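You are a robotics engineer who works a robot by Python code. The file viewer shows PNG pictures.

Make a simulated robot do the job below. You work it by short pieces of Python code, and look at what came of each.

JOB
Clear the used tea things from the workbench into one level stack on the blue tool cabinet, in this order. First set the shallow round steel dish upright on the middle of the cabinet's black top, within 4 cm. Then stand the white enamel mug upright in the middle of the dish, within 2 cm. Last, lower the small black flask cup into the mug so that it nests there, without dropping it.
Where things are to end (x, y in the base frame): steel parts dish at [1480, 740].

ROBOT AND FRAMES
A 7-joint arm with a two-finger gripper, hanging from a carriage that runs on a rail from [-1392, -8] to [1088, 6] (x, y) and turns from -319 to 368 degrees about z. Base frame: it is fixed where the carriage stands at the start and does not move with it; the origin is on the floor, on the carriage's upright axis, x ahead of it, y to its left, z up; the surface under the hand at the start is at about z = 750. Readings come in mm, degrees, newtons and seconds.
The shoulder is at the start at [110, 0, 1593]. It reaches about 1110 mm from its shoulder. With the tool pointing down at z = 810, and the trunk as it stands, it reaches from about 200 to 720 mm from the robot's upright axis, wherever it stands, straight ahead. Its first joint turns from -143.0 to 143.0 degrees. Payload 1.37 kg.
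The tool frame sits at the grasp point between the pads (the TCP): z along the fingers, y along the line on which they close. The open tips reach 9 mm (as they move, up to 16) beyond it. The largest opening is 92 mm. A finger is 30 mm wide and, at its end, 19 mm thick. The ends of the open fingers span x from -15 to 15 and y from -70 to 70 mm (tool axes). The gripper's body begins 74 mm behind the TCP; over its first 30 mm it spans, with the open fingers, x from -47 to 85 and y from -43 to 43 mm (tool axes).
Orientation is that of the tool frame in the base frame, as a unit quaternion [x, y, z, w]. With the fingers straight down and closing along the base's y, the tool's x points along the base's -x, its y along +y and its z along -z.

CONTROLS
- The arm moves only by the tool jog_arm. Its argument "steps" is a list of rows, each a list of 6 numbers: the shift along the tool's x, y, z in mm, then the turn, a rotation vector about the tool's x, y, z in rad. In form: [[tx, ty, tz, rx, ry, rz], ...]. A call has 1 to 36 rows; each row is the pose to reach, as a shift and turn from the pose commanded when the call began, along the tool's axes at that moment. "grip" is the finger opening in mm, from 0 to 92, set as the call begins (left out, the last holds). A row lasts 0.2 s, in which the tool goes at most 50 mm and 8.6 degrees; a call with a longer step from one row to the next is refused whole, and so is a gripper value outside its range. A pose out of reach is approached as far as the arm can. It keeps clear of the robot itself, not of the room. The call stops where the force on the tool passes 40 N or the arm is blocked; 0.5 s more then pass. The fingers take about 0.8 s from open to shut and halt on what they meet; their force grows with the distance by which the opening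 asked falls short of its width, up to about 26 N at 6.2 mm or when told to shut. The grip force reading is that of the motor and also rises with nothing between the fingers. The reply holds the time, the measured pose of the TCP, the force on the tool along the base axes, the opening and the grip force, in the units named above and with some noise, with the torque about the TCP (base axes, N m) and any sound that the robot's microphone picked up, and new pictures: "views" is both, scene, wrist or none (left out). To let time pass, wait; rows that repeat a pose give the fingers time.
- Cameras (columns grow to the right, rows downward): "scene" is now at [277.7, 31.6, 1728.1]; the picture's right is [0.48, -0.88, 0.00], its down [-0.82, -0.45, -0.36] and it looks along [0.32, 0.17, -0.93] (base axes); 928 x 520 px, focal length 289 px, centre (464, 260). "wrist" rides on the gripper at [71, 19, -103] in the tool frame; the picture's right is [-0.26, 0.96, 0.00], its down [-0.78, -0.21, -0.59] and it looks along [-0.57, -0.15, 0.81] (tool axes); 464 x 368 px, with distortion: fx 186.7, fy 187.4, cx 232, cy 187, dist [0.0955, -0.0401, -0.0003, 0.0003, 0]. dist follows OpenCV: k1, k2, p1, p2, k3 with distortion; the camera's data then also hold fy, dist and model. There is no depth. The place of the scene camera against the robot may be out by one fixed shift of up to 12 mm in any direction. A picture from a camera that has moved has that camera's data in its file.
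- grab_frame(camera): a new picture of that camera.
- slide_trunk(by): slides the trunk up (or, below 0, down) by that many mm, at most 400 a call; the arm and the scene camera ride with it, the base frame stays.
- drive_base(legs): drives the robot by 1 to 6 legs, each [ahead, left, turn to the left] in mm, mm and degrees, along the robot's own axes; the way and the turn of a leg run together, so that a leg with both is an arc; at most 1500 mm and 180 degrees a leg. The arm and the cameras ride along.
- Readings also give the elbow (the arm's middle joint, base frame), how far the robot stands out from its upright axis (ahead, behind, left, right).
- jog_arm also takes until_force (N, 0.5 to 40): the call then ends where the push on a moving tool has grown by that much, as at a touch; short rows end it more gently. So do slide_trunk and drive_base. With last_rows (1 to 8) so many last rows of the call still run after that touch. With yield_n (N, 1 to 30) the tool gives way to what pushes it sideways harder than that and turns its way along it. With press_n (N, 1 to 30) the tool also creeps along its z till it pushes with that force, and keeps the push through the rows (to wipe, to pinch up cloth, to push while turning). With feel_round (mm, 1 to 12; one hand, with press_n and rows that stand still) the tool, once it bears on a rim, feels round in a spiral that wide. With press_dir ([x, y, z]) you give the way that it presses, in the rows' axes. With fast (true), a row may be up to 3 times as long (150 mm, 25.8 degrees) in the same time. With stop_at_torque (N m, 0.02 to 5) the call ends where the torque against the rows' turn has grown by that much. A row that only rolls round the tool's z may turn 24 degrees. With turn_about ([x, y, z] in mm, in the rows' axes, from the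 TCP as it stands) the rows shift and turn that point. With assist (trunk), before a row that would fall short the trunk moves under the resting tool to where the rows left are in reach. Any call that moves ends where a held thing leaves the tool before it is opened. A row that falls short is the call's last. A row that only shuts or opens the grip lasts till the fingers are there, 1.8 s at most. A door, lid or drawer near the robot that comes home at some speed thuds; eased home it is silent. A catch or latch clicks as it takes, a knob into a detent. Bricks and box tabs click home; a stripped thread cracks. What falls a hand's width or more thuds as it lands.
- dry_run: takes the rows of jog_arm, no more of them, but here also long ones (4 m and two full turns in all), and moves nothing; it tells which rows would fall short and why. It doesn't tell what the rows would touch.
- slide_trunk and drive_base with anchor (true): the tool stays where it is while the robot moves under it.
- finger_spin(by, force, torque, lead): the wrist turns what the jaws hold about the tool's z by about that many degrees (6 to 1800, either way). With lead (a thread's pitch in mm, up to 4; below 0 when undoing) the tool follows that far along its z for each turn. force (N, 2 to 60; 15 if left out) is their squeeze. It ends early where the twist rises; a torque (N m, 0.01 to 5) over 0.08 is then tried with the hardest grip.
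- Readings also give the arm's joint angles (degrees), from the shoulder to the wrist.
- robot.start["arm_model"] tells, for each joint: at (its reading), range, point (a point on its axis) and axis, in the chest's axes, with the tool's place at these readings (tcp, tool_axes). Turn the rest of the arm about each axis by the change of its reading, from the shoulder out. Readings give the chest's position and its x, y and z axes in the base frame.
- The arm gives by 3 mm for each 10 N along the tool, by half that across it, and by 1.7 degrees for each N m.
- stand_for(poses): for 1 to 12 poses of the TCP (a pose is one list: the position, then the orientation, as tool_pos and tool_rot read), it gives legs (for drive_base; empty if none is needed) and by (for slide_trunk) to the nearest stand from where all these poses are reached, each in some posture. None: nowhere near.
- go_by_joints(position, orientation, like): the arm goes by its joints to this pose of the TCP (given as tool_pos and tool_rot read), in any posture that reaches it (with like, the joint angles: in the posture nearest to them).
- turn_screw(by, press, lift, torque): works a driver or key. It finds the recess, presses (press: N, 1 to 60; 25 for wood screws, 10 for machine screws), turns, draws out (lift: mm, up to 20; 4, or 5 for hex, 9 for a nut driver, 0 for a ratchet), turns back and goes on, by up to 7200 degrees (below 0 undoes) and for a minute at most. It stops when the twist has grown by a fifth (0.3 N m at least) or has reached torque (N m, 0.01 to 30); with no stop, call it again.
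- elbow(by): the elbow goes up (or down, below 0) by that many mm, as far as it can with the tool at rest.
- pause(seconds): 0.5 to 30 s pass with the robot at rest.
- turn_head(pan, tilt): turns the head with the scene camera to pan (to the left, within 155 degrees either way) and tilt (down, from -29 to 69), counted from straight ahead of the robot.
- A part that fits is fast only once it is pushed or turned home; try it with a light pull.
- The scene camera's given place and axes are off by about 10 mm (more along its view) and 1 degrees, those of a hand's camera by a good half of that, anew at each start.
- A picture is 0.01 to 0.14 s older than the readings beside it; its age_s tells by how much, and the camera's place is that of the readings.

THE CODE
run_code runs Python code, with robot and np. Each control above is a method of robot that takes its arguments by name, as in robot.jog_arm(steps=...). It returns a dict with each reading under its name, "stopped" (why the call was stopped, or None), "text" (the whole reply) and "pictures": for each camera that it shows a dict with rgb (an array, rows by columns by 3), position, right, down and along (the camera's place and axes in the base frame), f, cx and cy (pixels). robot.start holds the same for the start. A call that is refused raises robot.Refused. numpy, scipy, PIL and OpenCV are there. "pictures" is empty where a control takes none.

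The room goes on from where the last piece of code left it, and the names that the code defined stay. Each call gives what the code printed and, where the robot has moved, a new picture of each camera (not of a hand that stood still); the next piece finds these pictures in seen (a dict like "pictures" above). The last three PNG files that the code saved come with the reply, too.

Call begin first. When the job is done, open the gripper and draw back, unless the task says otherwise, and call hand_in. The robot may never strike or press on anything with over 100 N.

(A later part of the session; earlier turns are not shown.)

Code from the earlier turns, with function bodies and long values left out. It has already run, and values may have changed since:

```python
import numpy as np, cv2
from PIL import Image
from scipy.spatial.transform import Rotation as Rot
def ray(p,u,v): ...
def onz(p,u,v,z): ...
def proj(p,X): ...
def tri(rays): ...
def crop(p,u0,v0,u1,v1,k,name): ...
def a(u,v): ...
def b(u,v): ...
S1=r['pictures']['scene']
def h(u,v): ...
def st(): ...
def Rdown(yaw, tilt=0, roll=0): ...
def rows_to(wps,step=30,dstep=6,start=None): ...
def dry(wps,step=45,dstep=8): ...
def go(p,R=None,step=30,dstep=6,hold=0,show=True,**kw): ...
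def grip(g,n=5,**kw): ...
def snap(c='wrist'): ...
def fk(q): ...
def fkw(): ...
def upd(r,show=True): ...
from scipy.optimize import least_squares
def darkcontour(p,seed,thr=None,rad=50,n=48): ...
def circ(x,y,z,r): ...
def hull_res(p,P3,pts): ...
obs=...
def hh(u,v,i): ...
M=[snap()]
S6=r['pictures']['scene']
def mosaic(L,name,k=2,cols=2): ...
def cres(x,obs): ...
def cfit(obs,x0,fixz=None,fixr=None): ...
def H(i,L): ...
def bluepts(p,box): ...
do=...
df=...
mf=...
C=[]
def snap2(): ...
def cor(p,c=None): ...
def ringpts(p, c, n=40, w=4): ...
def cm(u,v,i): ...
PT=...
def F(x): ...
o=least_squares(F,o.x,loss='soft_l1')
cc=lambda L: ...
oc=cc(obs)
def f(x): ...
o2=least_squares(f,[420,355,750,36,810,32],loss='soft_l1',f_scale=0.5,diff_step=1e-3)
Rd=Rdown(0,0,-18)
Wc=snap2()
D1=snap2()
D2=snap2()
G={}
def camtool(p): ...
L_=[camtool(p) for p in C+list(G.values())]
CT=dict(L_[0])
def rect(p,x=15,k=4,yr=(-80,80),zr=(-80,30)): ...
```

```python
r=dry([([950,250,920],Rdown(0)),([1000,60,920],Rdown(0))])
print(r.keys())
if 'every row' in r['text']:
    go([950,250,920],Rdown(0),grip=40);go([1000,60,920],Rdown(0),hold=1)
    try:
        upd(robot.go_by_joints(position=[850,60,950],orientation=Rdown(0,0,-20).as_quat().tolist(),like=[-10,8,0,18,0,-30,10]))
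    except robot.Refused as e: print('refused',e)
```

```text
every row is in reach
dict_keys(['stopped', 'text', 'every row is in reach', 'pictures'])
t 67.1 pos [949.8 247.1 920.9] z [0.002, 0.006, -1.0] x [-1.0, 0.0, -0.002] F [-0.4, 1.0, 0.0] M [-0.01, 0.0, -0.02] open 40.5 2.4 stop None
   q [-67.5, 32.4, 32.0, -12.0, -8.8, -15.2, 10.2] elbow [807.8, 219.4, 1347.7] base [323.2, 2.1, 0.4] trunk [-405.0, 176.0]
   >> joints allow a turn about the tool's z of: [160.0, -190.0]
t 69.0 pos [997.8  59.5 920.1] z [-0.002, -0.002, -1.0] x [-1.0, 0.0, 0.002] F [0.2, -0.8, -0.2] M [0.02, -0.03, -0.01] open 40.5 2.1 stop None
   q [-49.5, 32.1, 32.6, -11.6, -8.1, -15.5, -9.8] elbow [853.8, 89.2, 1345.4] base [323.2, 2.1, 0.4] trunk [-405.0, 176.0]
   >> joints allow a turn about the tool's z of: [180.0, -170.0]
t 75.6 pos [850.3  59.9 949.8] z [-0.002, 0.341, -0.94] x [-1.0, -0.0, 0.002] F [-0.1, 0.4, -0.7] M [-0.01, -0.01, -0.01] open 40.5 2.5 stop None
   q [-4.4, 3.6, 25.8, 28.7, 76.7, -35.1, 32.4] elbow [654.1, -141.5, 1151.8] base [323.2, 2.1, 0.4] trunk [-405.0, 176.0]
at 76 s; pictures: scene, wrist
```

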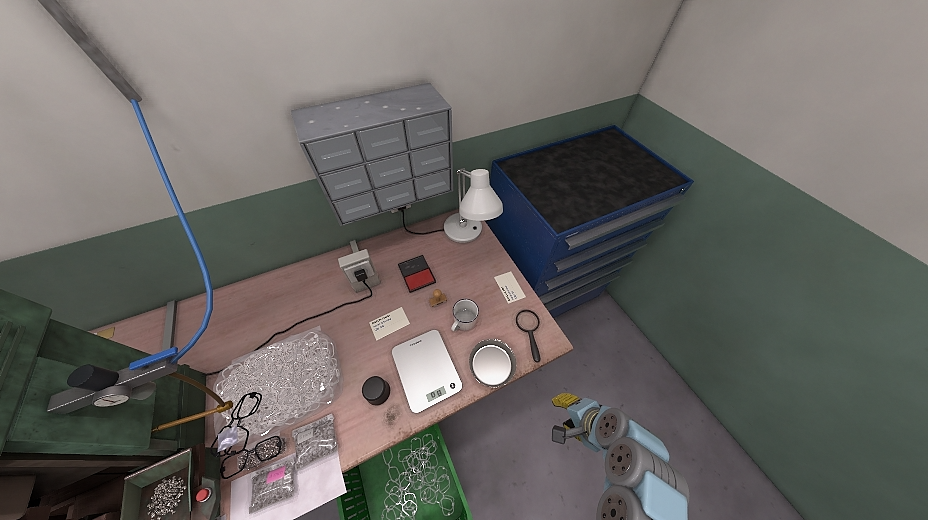

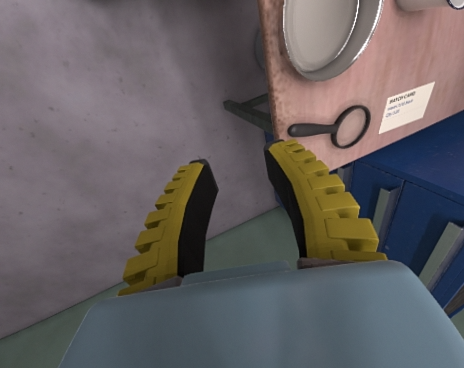

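```python
S7=seen['scene']
Rd=Rdown(0,0,-42)
def ok(wps):
    r=robot.dry_run(steps=rows_to(wps,45,8))
    if 'every row' not in r['text']: print(r['text']);return False
    return True
def safe(p,R=None,**kw):
    R=R or st()[1]
    assert ok([(p,R)]),'out of reach'
    return go(p,R,**kw)
print(ok([([783,120,880],Rd),([783,190,800],Rd),([783,205,775],Rd),([783,205,900],Rd)]))
safe([783,130,900],Rd,hold=3,step=20);E=[snap2()]
safe([720,170,860],Rd,hold=3,step=20);E.append(snap2())
safe([783,185,835],Rd,hold=3,step=20);E.append(snap2())
def draw(p,curves,col=(0,255,0),k=3):
    im=cv2.resize(p['rgb'],None,fx=k,fy=k,interpolation=cv2.INTER_CUBIC)
    q=cor(p) if 'dist' in p and p['dist'] is not None else p
    for c in curves:
        for u,v in proj(q,c):
            if abs(u)<5000 and abs(v)<5000: cv2.circle(im,(int(round((u+.5)*k-.5)),int(round((v+.5)*k-.5))),1,col,-1)
    return im
mosaic([draw(p,[circ(782.6,274,790.6,74.6),circ(784,273.7,759.7,63.3)],k=2) for p in E],'a.png',k=1)
```

```text
True
t 77.5 pos [783.7 130.2 900.5] z [0.004, 0.668, -0.744] x [-1.0, -0.002, -0.007] F [0.4, 0.3, -0.5] M [-0.03, 0.01, 0.02] open 40.5 1.5 stop None
   q [-4.0, -1.2, 22.8, 27.4, 85.9, -28.4, 20.1] elbow [578.1, -140.8, 1089.2] base [323.2, 2.1, 0.4] trunk [-405.0, 176.0]
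   >> mean force: [-0.08, 0.61, -0.06]
   >> joints allow a turn about the tool's z of: [150.0, -190.0]
t 79.2 pos [719.4 168.  861.3] z [0.0, 0.672, -0.741] x [-1.0, 0.0, 0.0] F [0.2, -0.2, 0.4] M [0.01, 0.03, 0.02] open 40.5 2.8 stop None
   q [-10.0, -4.8, 22.1, 28.6, 81.0, -25.0, 22.8] elbow [528.9, -127.6, 1068.8] base [323.2, 2.1, 0.4] trunk [-405.0, 176.0]
   >> mean force: [0.0, 0.17, -0.11]
   >> joints allow a turn about the tool's z of: [170.0, -190.0]
t 80.9 pos [783.3 186.4 832.8] z [-0.005, 0.667, -0.745] x [-1.0, -0.0, 0.006] F [-0.3, -0.7, -0.8] M [0.0, 0.01, -0.01] open 40.5 2.3 stop None
   q [-19.3, -1.5, 19.0, 24.0, 77.4, -25.0, 17.9] elbow [591.4, -95.8, 1054.6] base [323.2, 2.1, 0.4] trunk [-405.0, 176.0]
   >> mean force: [0.3, -0.11, -0.29]
   >> joints allow a turn about the tool's z of: [210.0, -190.0]
at 81 s; pictures: scene, wrist, a.png
```

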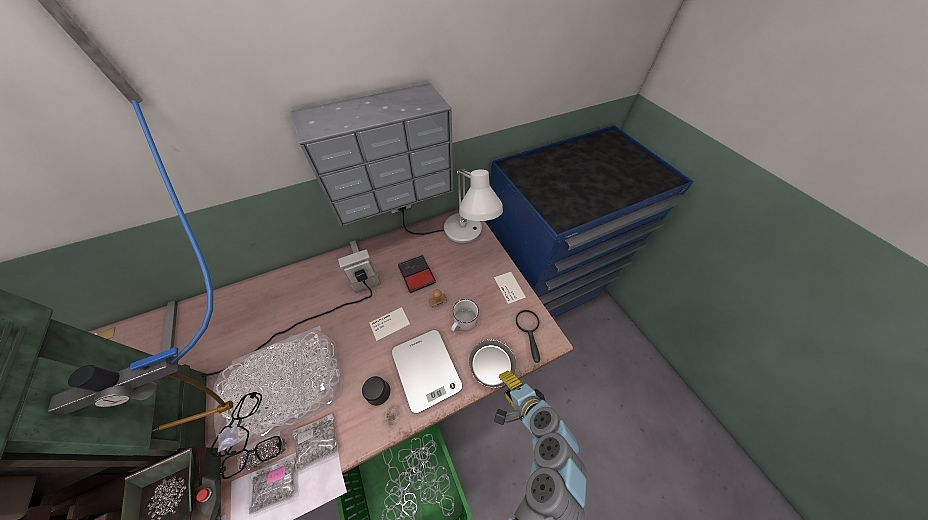

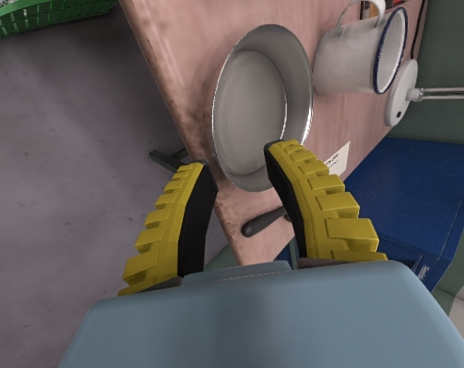

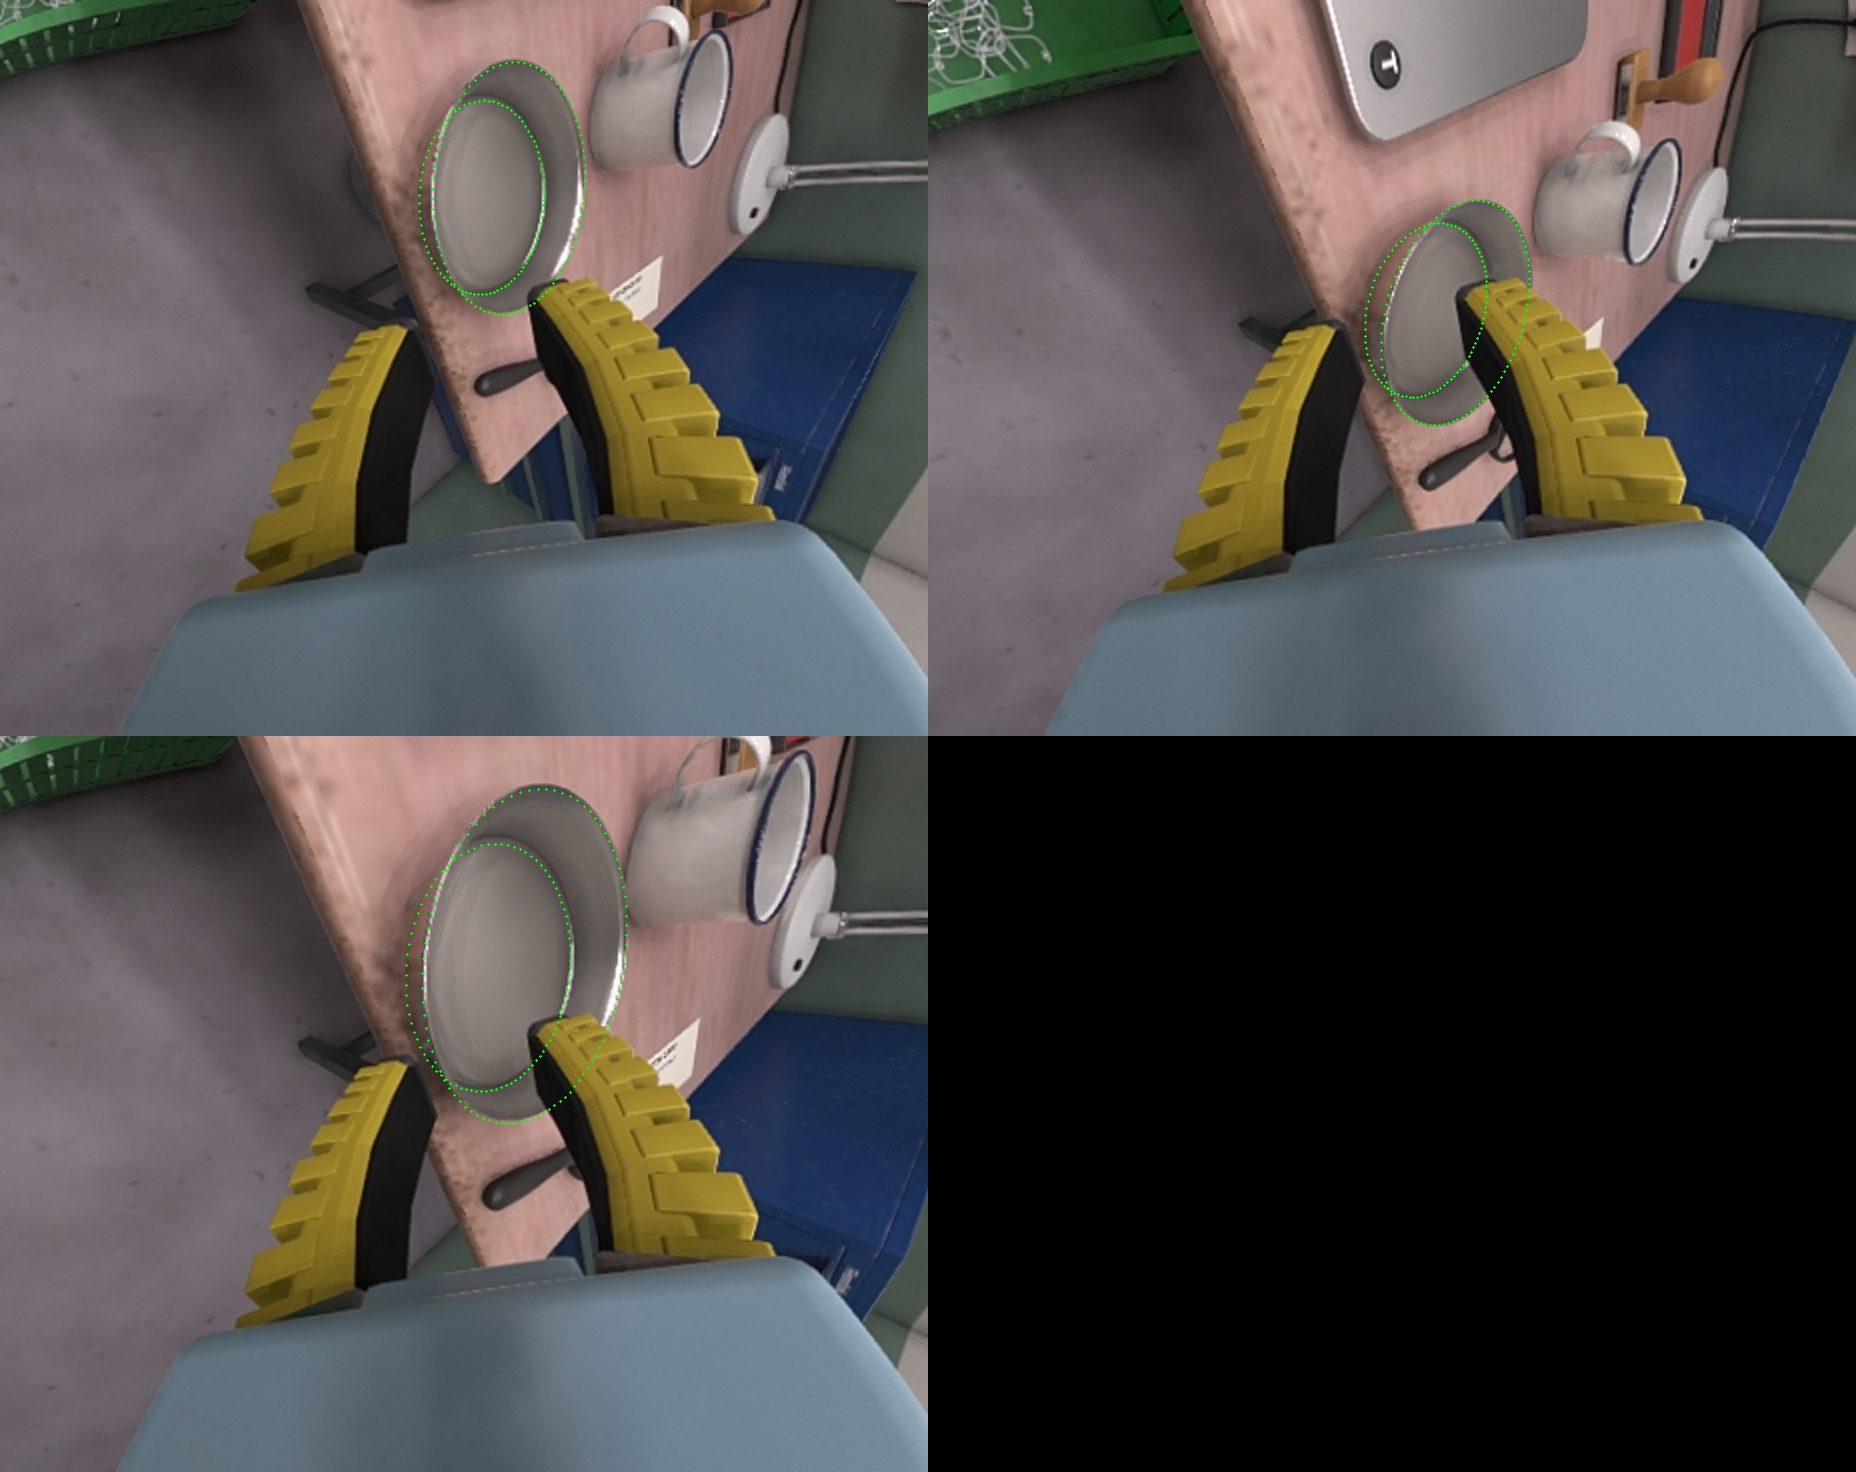

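```python
safe([783,187,820],Rd,grip=26,hold=2,step=10)
safe([783,202,778],Rd,step=4,until_force=3,hold=2)
P1=snap2()
mosaic([P1['rgb'],cv2.resize(rect(P1,x=0,k=4,yr=(-60,56),zr=(-52,40)),(464,368))],'a.png',k=2)
```

```text
t 81.7 pos [782.1 187.9 820.3] z [-0.004, 0.672, -0.741] x [-1.0, -0.003, 0.003] F [0.5, 0.5, -0.5] M [0.0, -0.01, -0.03] open 27.6 3.0 stop None
   q [-20.1, -1.5, 18.3, 23.2, 77.0, -24.6, 15.2] elbow [587.5, -90.8, 1049.0] base [323.2, 2.1, 0.4] trunk [-405.0, 176.0]
   >> mean force: [0.38, -0.13, -0.12]
   >> joints allow a turn about the tool's z of: [220.0, -180.0]
t 84.7 pos [783.1 200.4 779.1] z [0.003, 0.672, -0.741] x [-1.0, 0.003, -0.001] F [-0.1, -0.3, -0.3] M [-0.01, 0.02, -0.02] open 27.6 2.5 stop None
   q [-24.4, -0.9, 15.7, 20.7, 73.7, -23.1, 9.7] elbow [589.2, -69.5, 1028.8] base [323.2, 2.1, 0.4] trunk [-405.0, 176.0]
   >> mean force: [-0.08, 0.02, -0.02]
   >> joints allow a turn about the tool's z of: [220.0, -180.0]
at 85 s; pictures: scene, wrist, a.png
```

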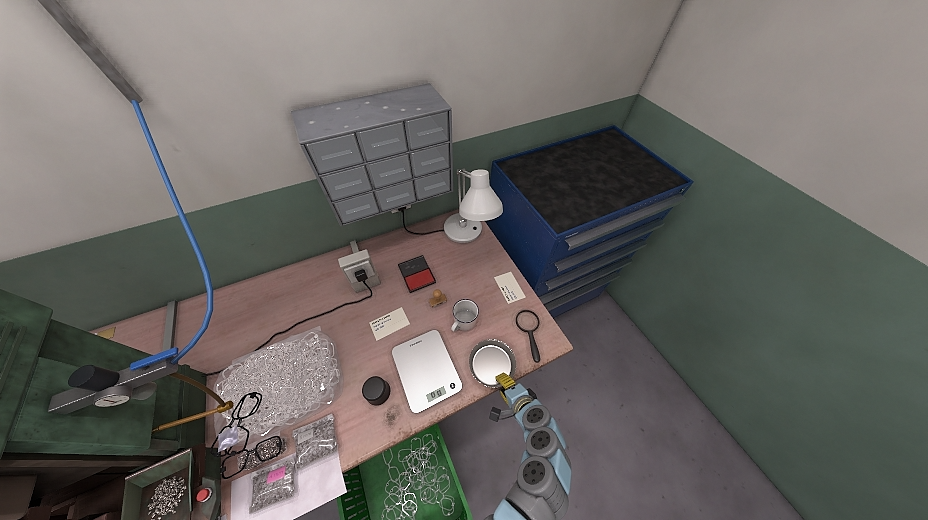

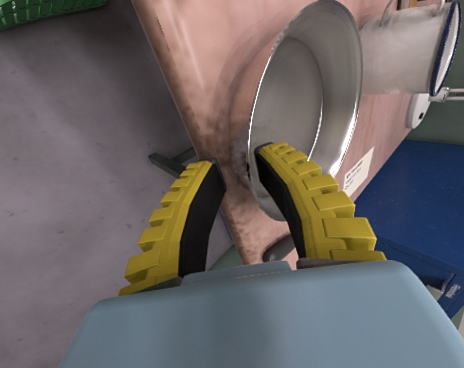

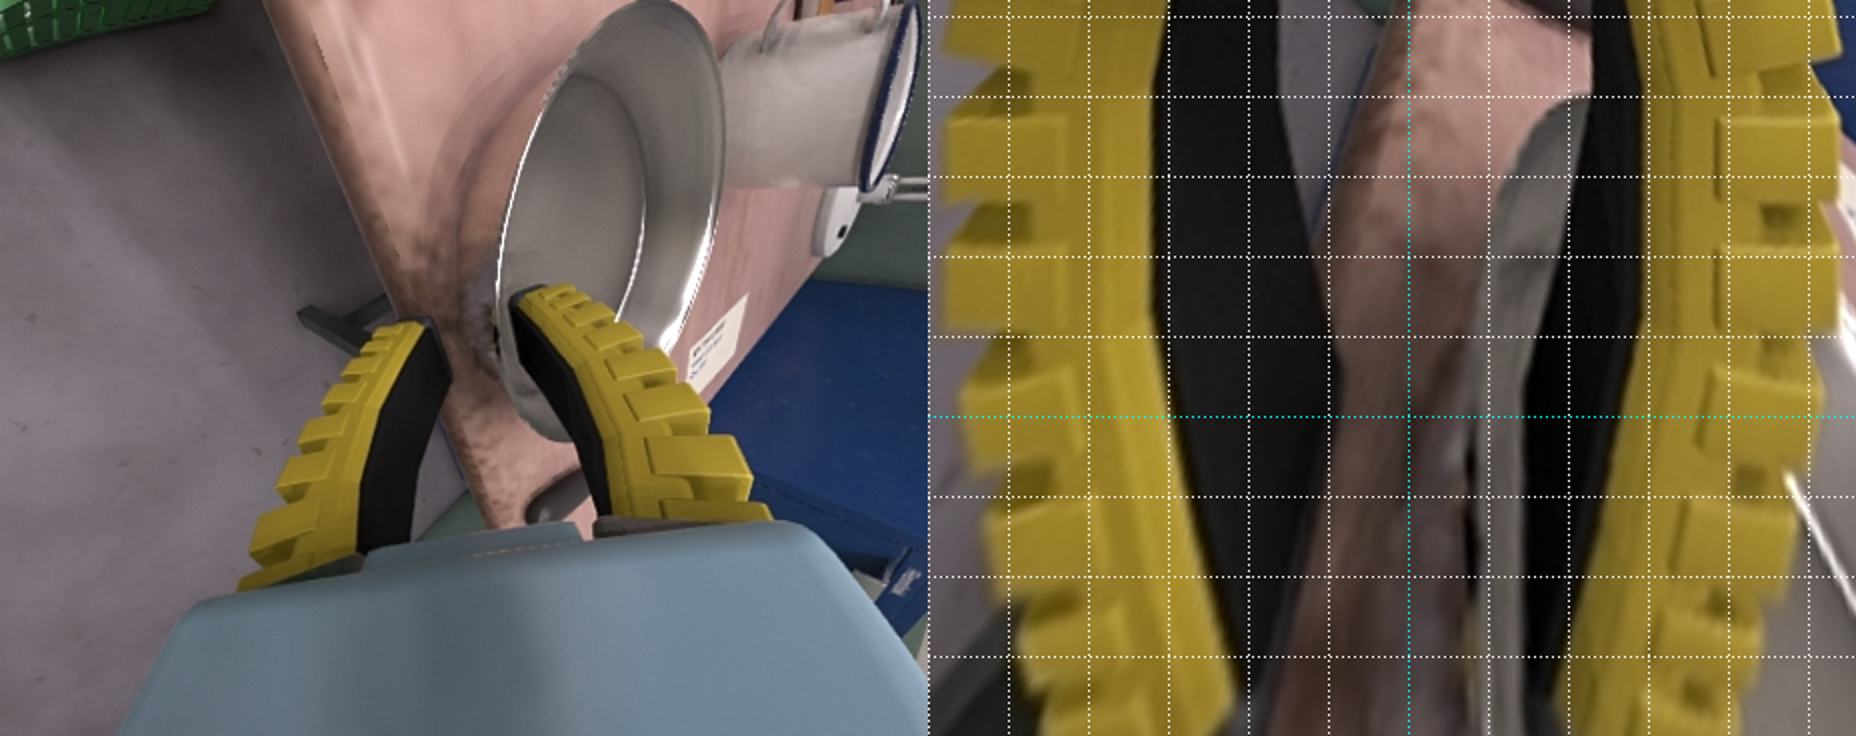

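```python
def rel(d,rot=None,**kw):
    p,R=st(); return go(p+np.array(d,float),R if rot is None else Rot.from_rotvec(np.radians(rot))*R,**kw)
rel([0,1.5,-1],grip=12,hold=2)
grip(0,n=4)
P2=snap2()
rel([0,3,15],step=3,hold=4)
P3=snap2()
dz=st()[0]-P2['tp']
mosaic([draw(P2,[circ(782.6,274,790.6,74.6),circ(784,273.7,759.7,63.3)],k=2),draw(P3,[circ(782.6,274,790.6,74.6)+dz,circ(784,273.7,759.7,63.3)+dz],k=2)],'a.png',k=1)
```

```text
t 85.4 pos [783.6 202.4 777.8] z [0.003, 0.672, -0.741] x [-1.0, 0.003, -0.001] F [0.7, -0.4, 0.3] M [-0.02, 0.05, 0.04] open 12.8 3.6 stop None
   q [-24.6, -0.9, 15.6, 20.6, 73.5, -23.0, 9.7] elbow [588.2, -70.4, 1029.5] base [323.2, 2.1, 0.4] trunk [-405.0, 176.0]
   >> mean force: [0.26, 0.2, -0.26]
   >> joints allow a turn about the tool's z of: [220.0, -180.0]
t 86.6 pos [783.1 202.1 777.8] z [0.004, 0.668, -0.744] x [-1.0, 0.001, -0.004] F [-1.2, 0.0, 0.4] M [-0.09, 0.03, 0.04] open 0.1 23.0 stop None
   q [-24.7, -0.9, 15.6, 20.7, 73.4, -23.1, 9.9] elbow [588.2, -70.4, 1029.5] base [323.2, 2.1, 0.4] trunk [-405.0, 176.0]
   >> mean force: [-0.94, -0.61, 0.79]
   >> joints allow a turn about the tool's z of: [220.0, -180.0]
t 88.7 pos [783.7 204.7 792.2] z [0.005, 0.666, -0.746] x [-1.0, 0.005, -0.002] F [-0.5, 0.4, -2.8] M [-0.21, -0.03, 0.0] open 0.1 22.9 stop None
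   q [-24.0, -1.1, 16.0, 21.6, 72.8, -23.5, 13.1] elbow [588.2, -71.0, 1031.3] base [323.2, 2.1, 0.4] trunk [-405.0, 176.0]
   >> mean force: [-0.1, 0.21, -2.83]
   >> joints allow a turn about the tool's z of: [220.0, -180.0]
at 89 s; pictures: scene, wrist, a.png
```

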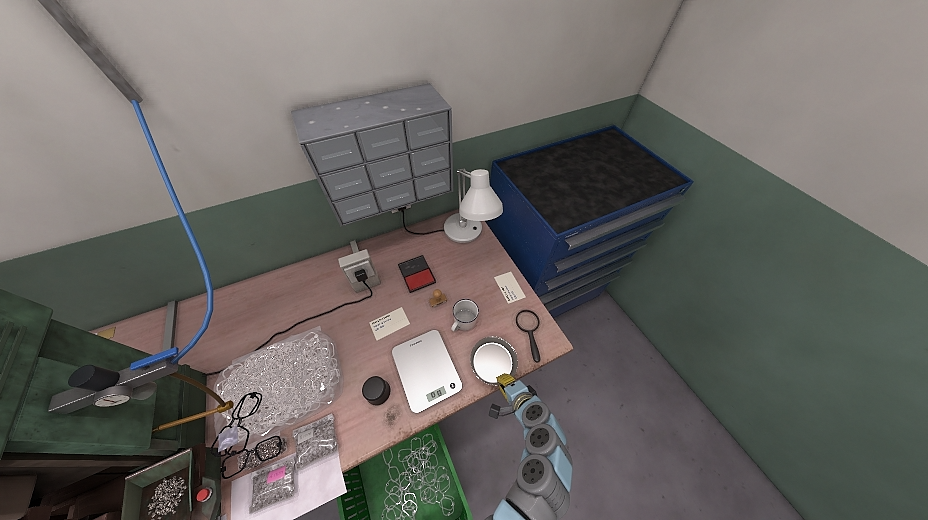

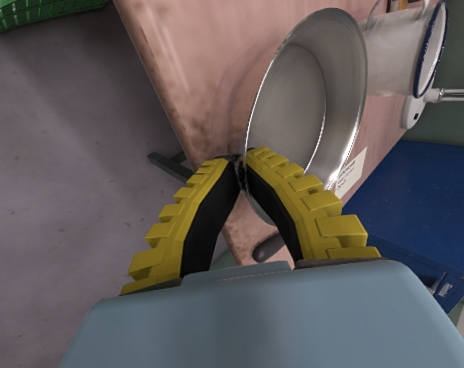

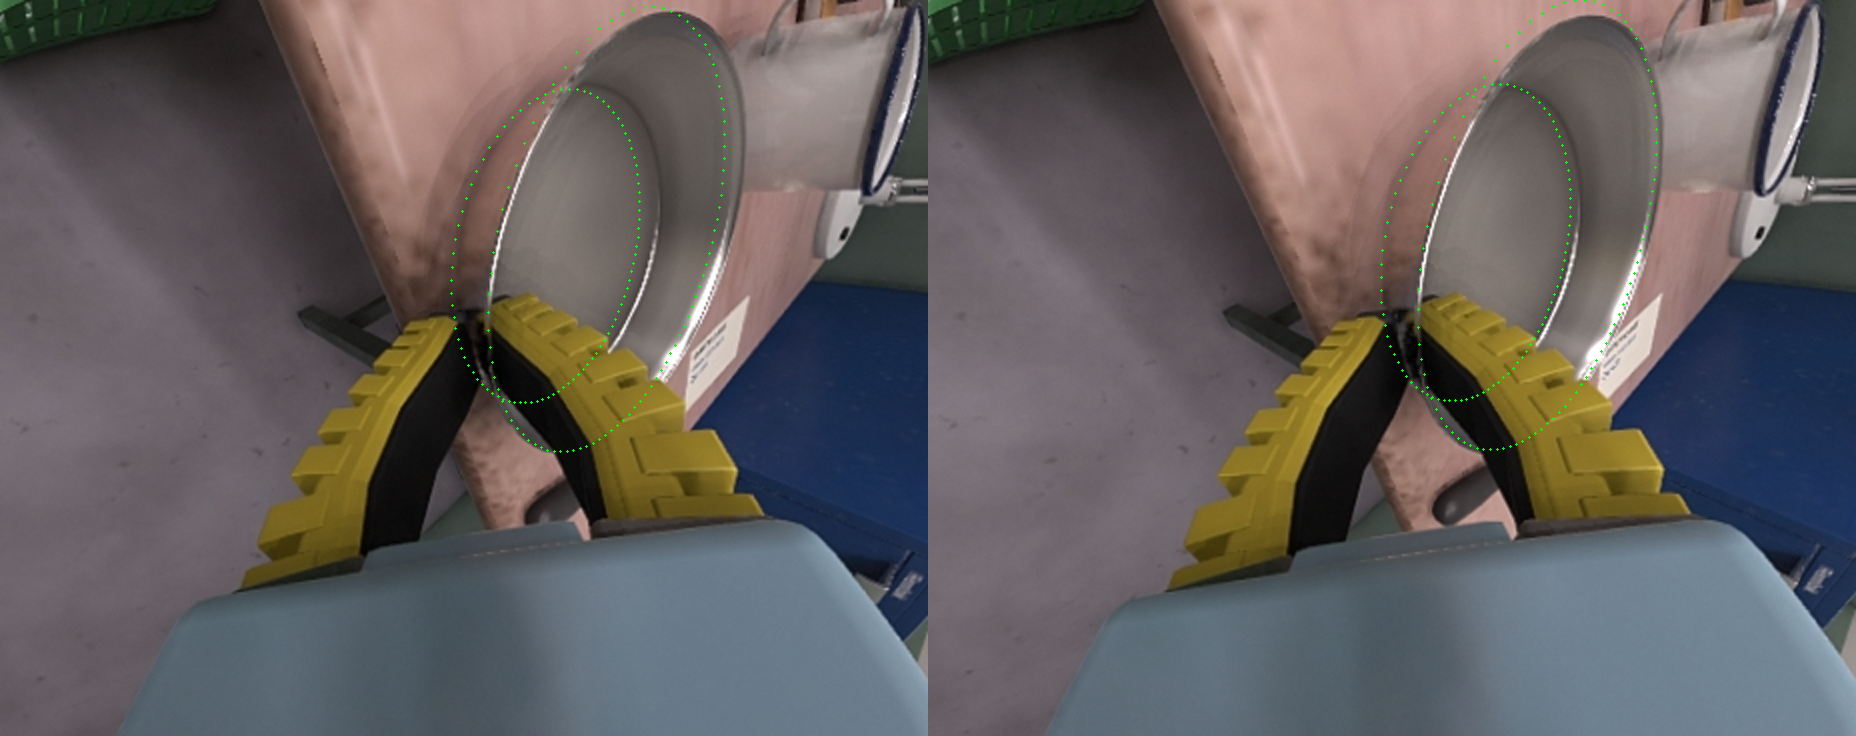

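```python
upd(robot.pause(seconds=5))
P4=snap2()
def edges(p): return cv2.Canny(cv2.GaussianBlur(p['rgb'],(0,0),0.8),40,100)
def over(pa,pb,k=3):
    a_=cv2.cvtColor(pa['rgb'],cv2.COLOR_RGB2GRAY);b_=cv2.cvtColor(pb['rgb'],cv2.COLOR_RGB2GRAY)
    return cv2.resize(np.stack([a_,b_,b_],-1),None,fx=k,fy=k,interpolation=cv2.INTER_CUBIC)
Image.fromarray(over(P3,P4)).save('a.png')
```

```text
t 93.7 pos [783.7 204.7 792.2] z [0.005, 0.666, -0.746] x [-1.0, 0.005, -0.002] F [0.9, -0.4, -2.2] M [-0.22, 0.01, -0.01] open 0.1 22.7 stop None
   q [-24.1, -1.1, 16.0, 21.6, 72.8, -23.5, 13.1] elbow [588.2, -71.0, 1031.3] base [323.2, 2.1, 0.4] trunk [-405.0, 176.0]
   >> mean force: [0.0, -0.01, -2.99]
at 94 s; pictures: scene, wrist, a.png
```

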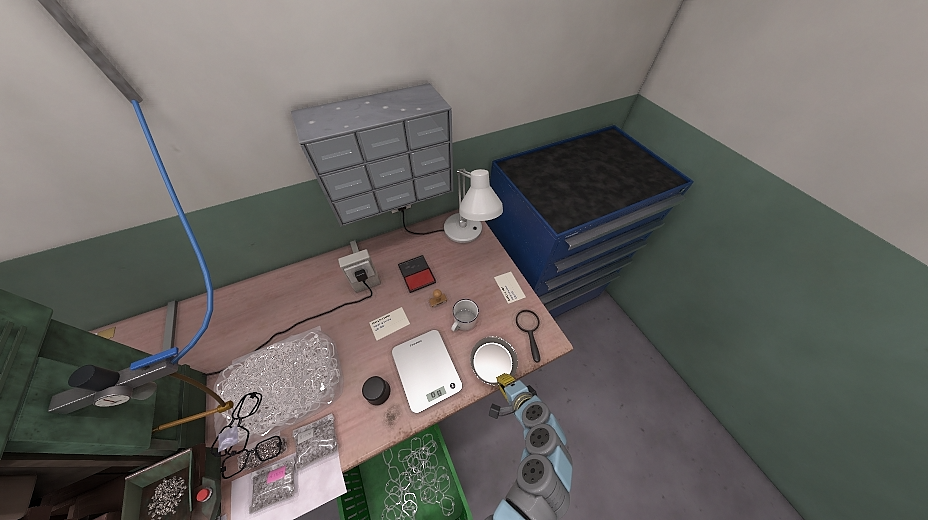

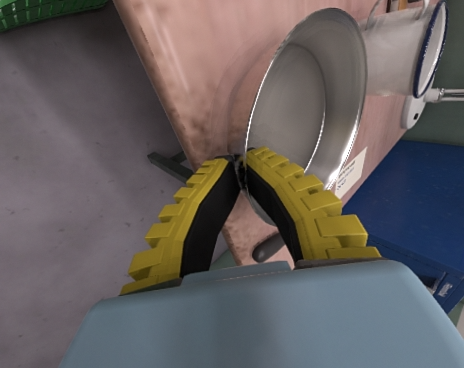

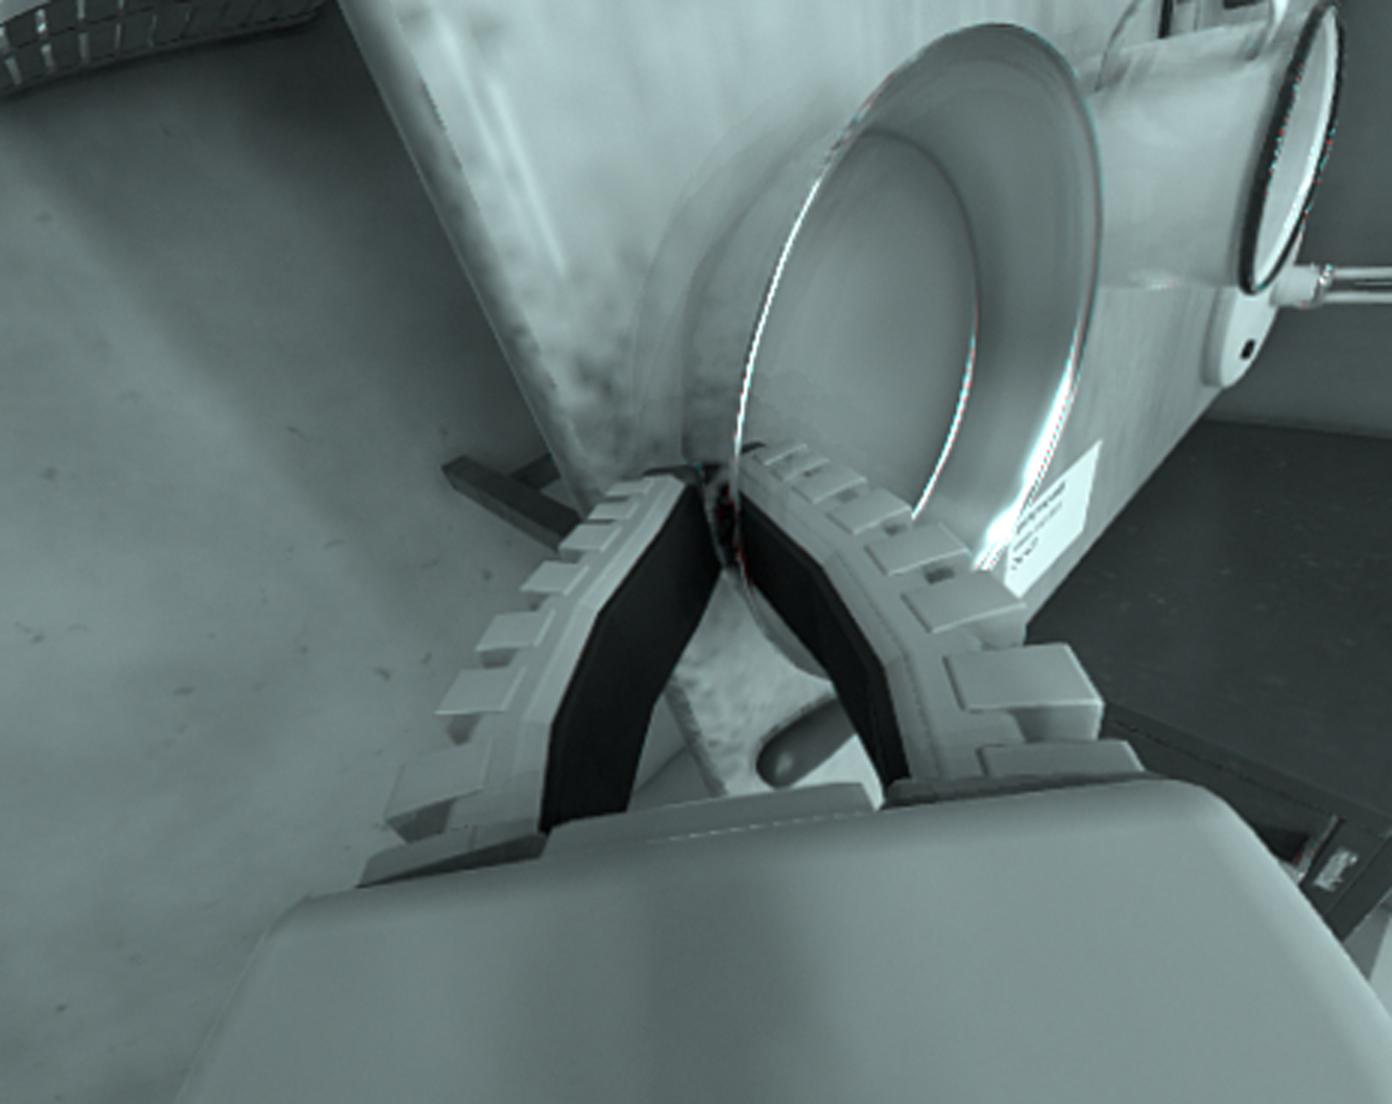

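```python
safe([783,225,920],None,step=12,hold=1)
upd(robot.slide_trunk(by=160))
P5=snap2()
r=upd(robot.drive_base(legs=[[755,0,0]]))
P6=snap2()
r=upd(robot.turn_head(pan=70,tilt=50));S8=r['pictures']['scene']
Image.fromarray(over(P4,P6,2)).save('a.png')
Image.fromarray(S8['rgb']).resize((1856,1040),Image.BICUBIC).save('b.png')
```

```text
t 97.0 pos [782.3 227.4 921.7] z [0.005, 0.666, -0.746] x [-1.0, 0.005, -0.002] F [0.2, 0.2, -2.5] M [-0.2, 0.02, 0.01] open 0.1 23.2 stop None
   q [-15.2, -0.9, 19.6, 28.9, 75.8, -27.6, 35.2] elbow [604.6, -82.0, 1080.1] base [323.2, 2.1, 0.4] trunk [-405.0, 176.0]
   >> joints allow a turn about the tool's z of: [160.0, -210.0]
t 99.4 pos [ 781.7  226.6 1080.5] z [0.006, 0.667, -0.745] x [-1.0, 0.004, -0.005] F [0.1, -0.4, -2.6] M [-0.19, -0.01, -0.05] open 0.1 23.1 stop None
   q [-15.2, -0.9, 20.1, 29.0, 76.5, -27.5, 35.6] elbow [605.4, -83.9, 1241.8] base [323.2, 2.1, 0.4] trunk [-565.0, 16.0]
t 103.5 pos [1527.8  232.3 1082.3] z [0.006, 0.668, -0.744] x [-1.0, 0.002, -0.006] F [0.0, -0.7, -2.9] M [-0.19, -0.01, -0.03] open 0.1 23.8 stop None
   q [-15.2, -0.9, 20.1, 29.0, 76.6, -27.5, 35.7] elbow [1352.4, -81.4, 1243.4] base [1073.7, 5.6, 0.3] trunk [-563.0, 18.0]
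t 104.5 pos [1528.3  232.3 1082.4] z [0.006, 0.668, -0.744] x [-1.0, 0.002, -0.006] F [-0.2, 0.3, -2.5] M [-0.24, -0.02, -0.01] open 0.1 23.2 stop None
   q [-15.2, -0.9, 20.0, 29.0, 76.6, -27.5, 35.7] elbow [1351.1, -82.0, 1243.1] base [1074.0, 5.6, 0.3] trunk [-563.0, 18.0]
at 105 s; pictures: scene, wrist, a.png, b.png
```

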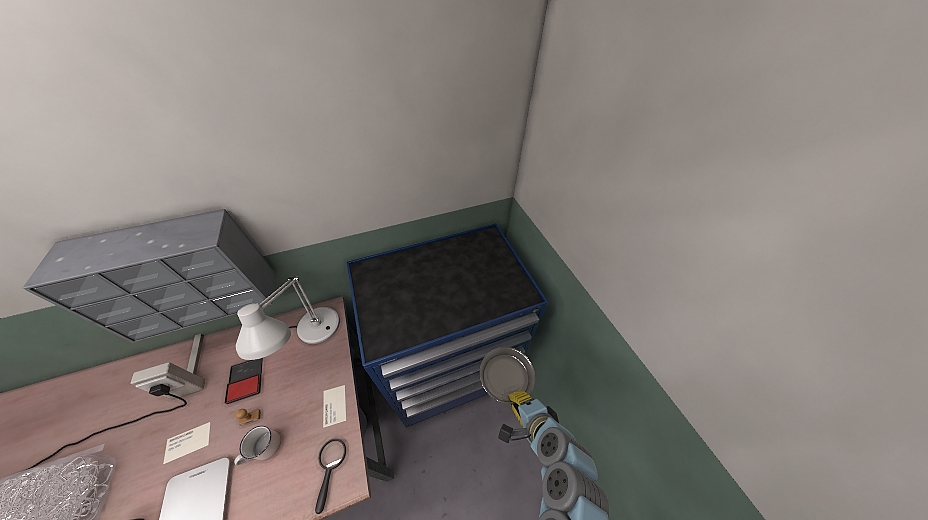

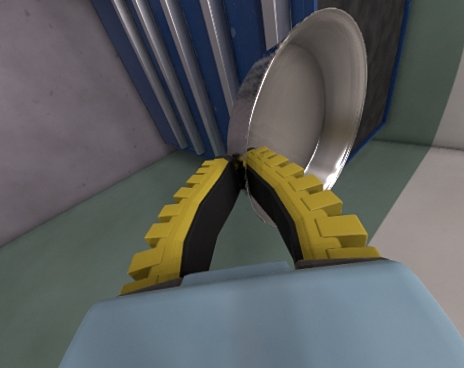

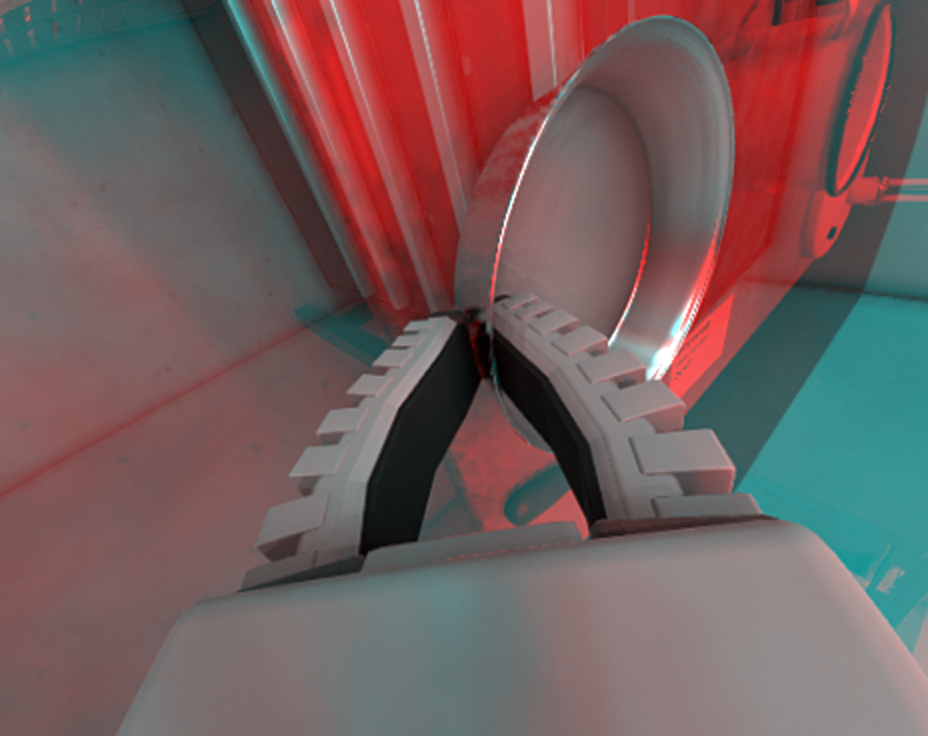

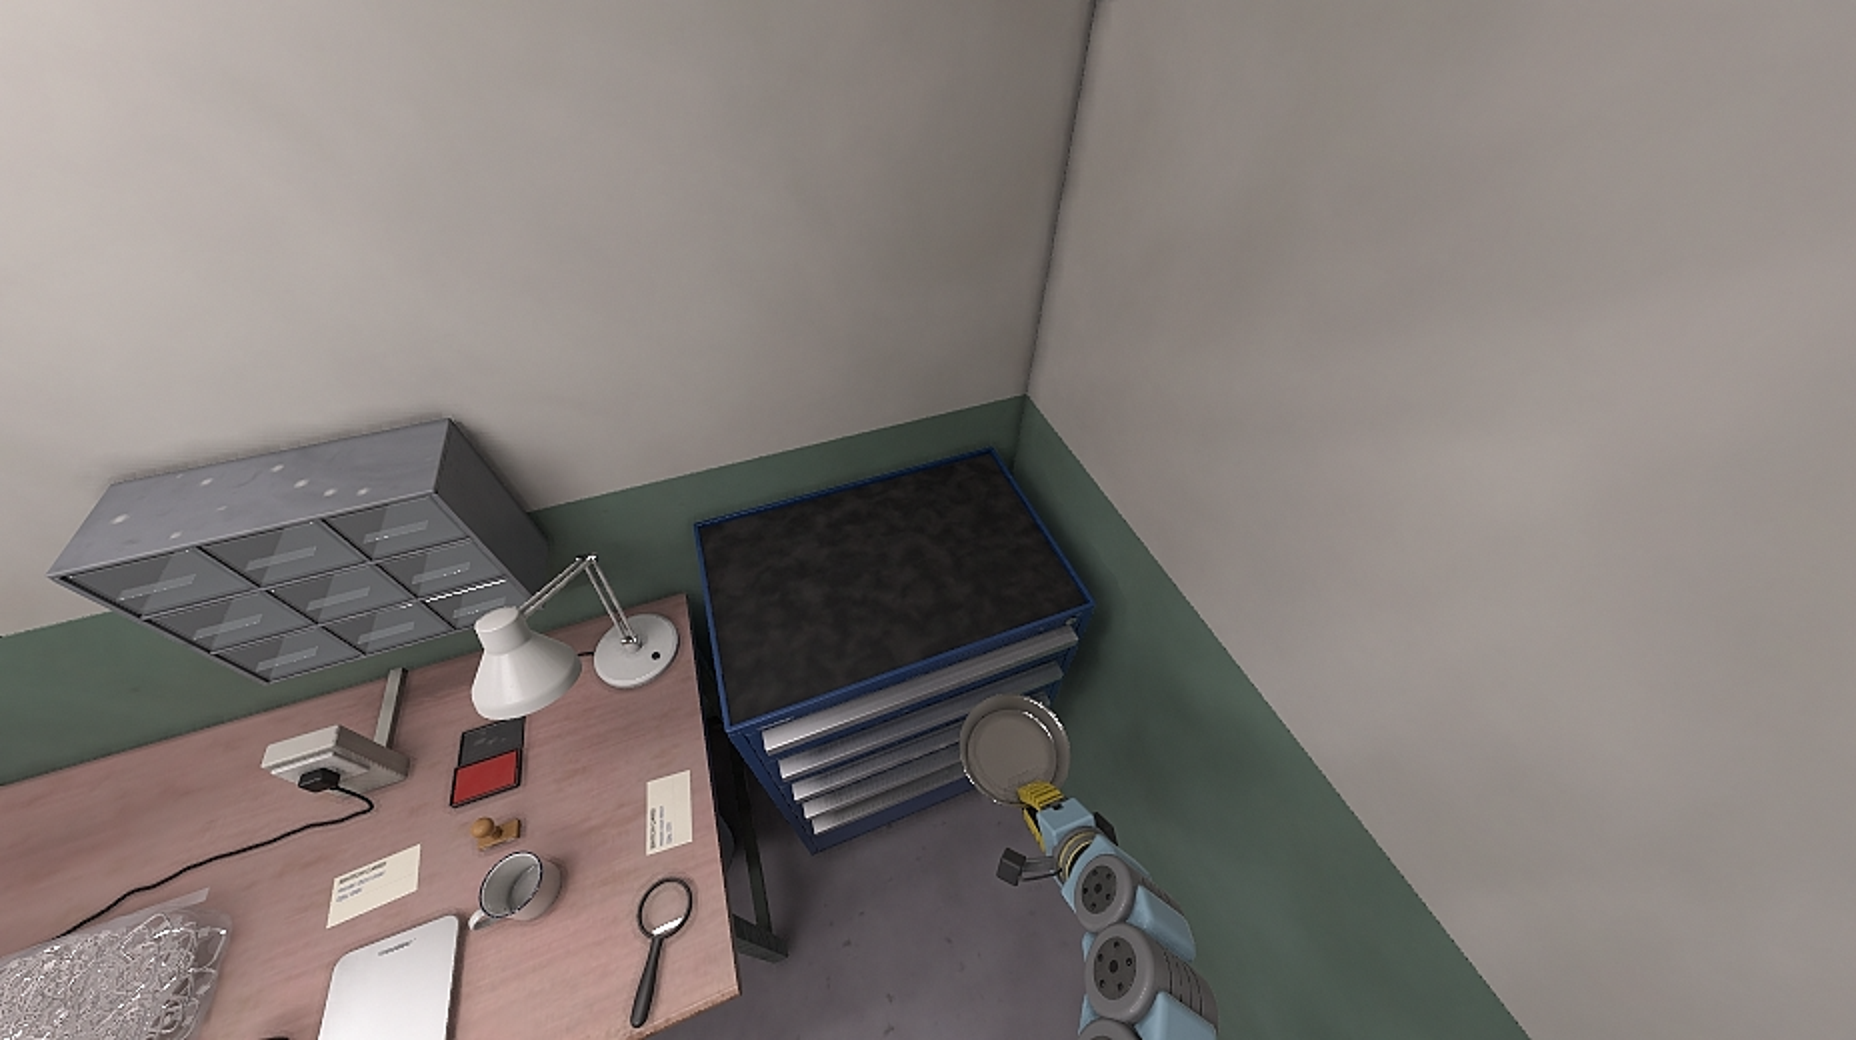

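```python
cs=[]
for a1,a6,a8 in [((814,510),(984,331),(695,524)),((957,417),(1226,259),(993,448)),((1084,454),(1380,371),(1095,604)),((970,575),(1112,483),(727,733))]:
    X,e=tri([ray(S1,*h(*a1)),ray(S6,*h(*a6)),ray(S8,*h(*a8))]);cs.append(X);print(X,e)
print(np.mean(cs,0))
print('mug by scene',onz(S8,*h(512,880),826),'tare',onz(S6,*h(905,774),767))
R=st()[1]
print(ok([([1480,400,1085],R),([1480,668,1085],R),([1480,668,1000],R)]))
```

```text
[1123.6  977.   972.4] [5.7, 3.9, 2.3]
[1802.1  990.1  960.6] [6.8, 5.3, 3.0]
[1812.6  542.7  955.2] [11.5, 4.3, 8.2]
[1130.1  520.1  973.9] [11.5, 6.4, 5.9]
[1467.1  757.5  965.5]
mug by scene [751.7 460.4 826. ] tare [628.2 275.7 767. ]
True
at 105 s; pictures: scene, wrist
```

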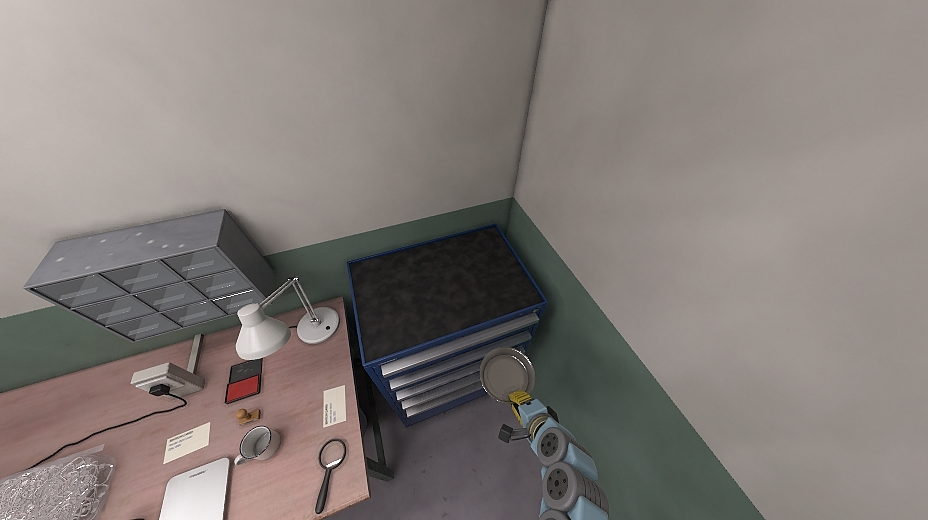

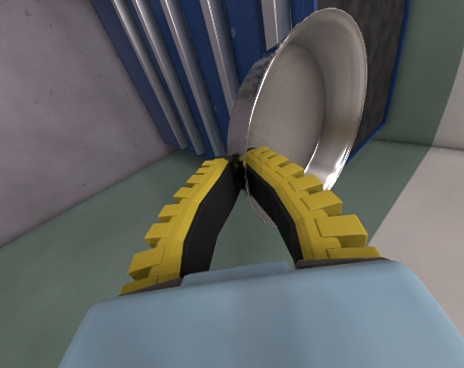

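```python
def fit3d(p,pts,c0,r,n0=(0,0,1)):
    def nn(x): return Rot.from_rotvec([x[3],x[4],0]).apply(n0)
    def f(x):
        n=nn(x);out=[]
        for u,v in pts:
            o,d=ray(p,u,v);t=(x[:3]-o)@n/(d@n);out.append(np.linalg.norm(o+t*d-x[:3])-r)
        return out
    o=least_squares(f,list(c0)+[0,0],loss='soft_l1')
    return o.x[:3],np.degrees(o.x[3:]),np.sqrt(np.mean(o.fun**2))
pts=[b(*q) for q in [(1000,22),(1060,50),(1097,150),(1102,250),(1087,360),(1040,510),(900,72),(850,130),(798,220),(753,340),(735,450),(748,590),(810,668),(945,36)]]
c,tl,e=fit3d(cor(P4),pts,[783,277,805],74.6);print(c-P4['tp'],tl,e)
Rd=st()[1]
safe([1480,450,1085],Rd,step=15)
safe([1477,668,1060],Rd,step=12,hold=3)
P7=snap2()
```

```text
[ 3.  70.6 15.7] [ 1.1 -1.3] 1.064382860450817
t 108.1 pos [1480.5  449.8 1083.4] z [0.006, 0.668, -0.744] x [-1.0, 0.002, -0.006] F [0.5, -0.4, -4.2] M [-0.23, 0.01, -0.02] open 0.1 22.4 stop None
   q [-48.5, 1.6, 12.8, 27.0, 49.2, -25.0, 58.4] elbow [1367.6, 88.7, 1225.9] base [1074.0, 5.6, 0.3] trunk [-563.0, 18.0]
   >> joints allow a turn about the tool's z of: [170.0, -240.0]
t 112.6 pos [1476.4  667.5 1058.6] z [0.006, 0.666, -0.746] x [-1.0, 0.002, -0.006] F [0.0, 0.5, -3.1] M [-0.22, 0.02, -0.04] open 0.1 22.9 stop None
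   q [-67.4, 12.4, 6.8, 13.1, 34.8, -18.4, 52.0] elbow [1371.0, 298.6, 1272.9] base [1074.0, 5.6, 0.3] trunk [-563.0, 18.0]
   >> mean force: [0.14, 0.09, -2.85]
   >> joints allow a turn about the tool's z of: [120.0, -220.0]
at 113 s; pictures: scene, wrist
```

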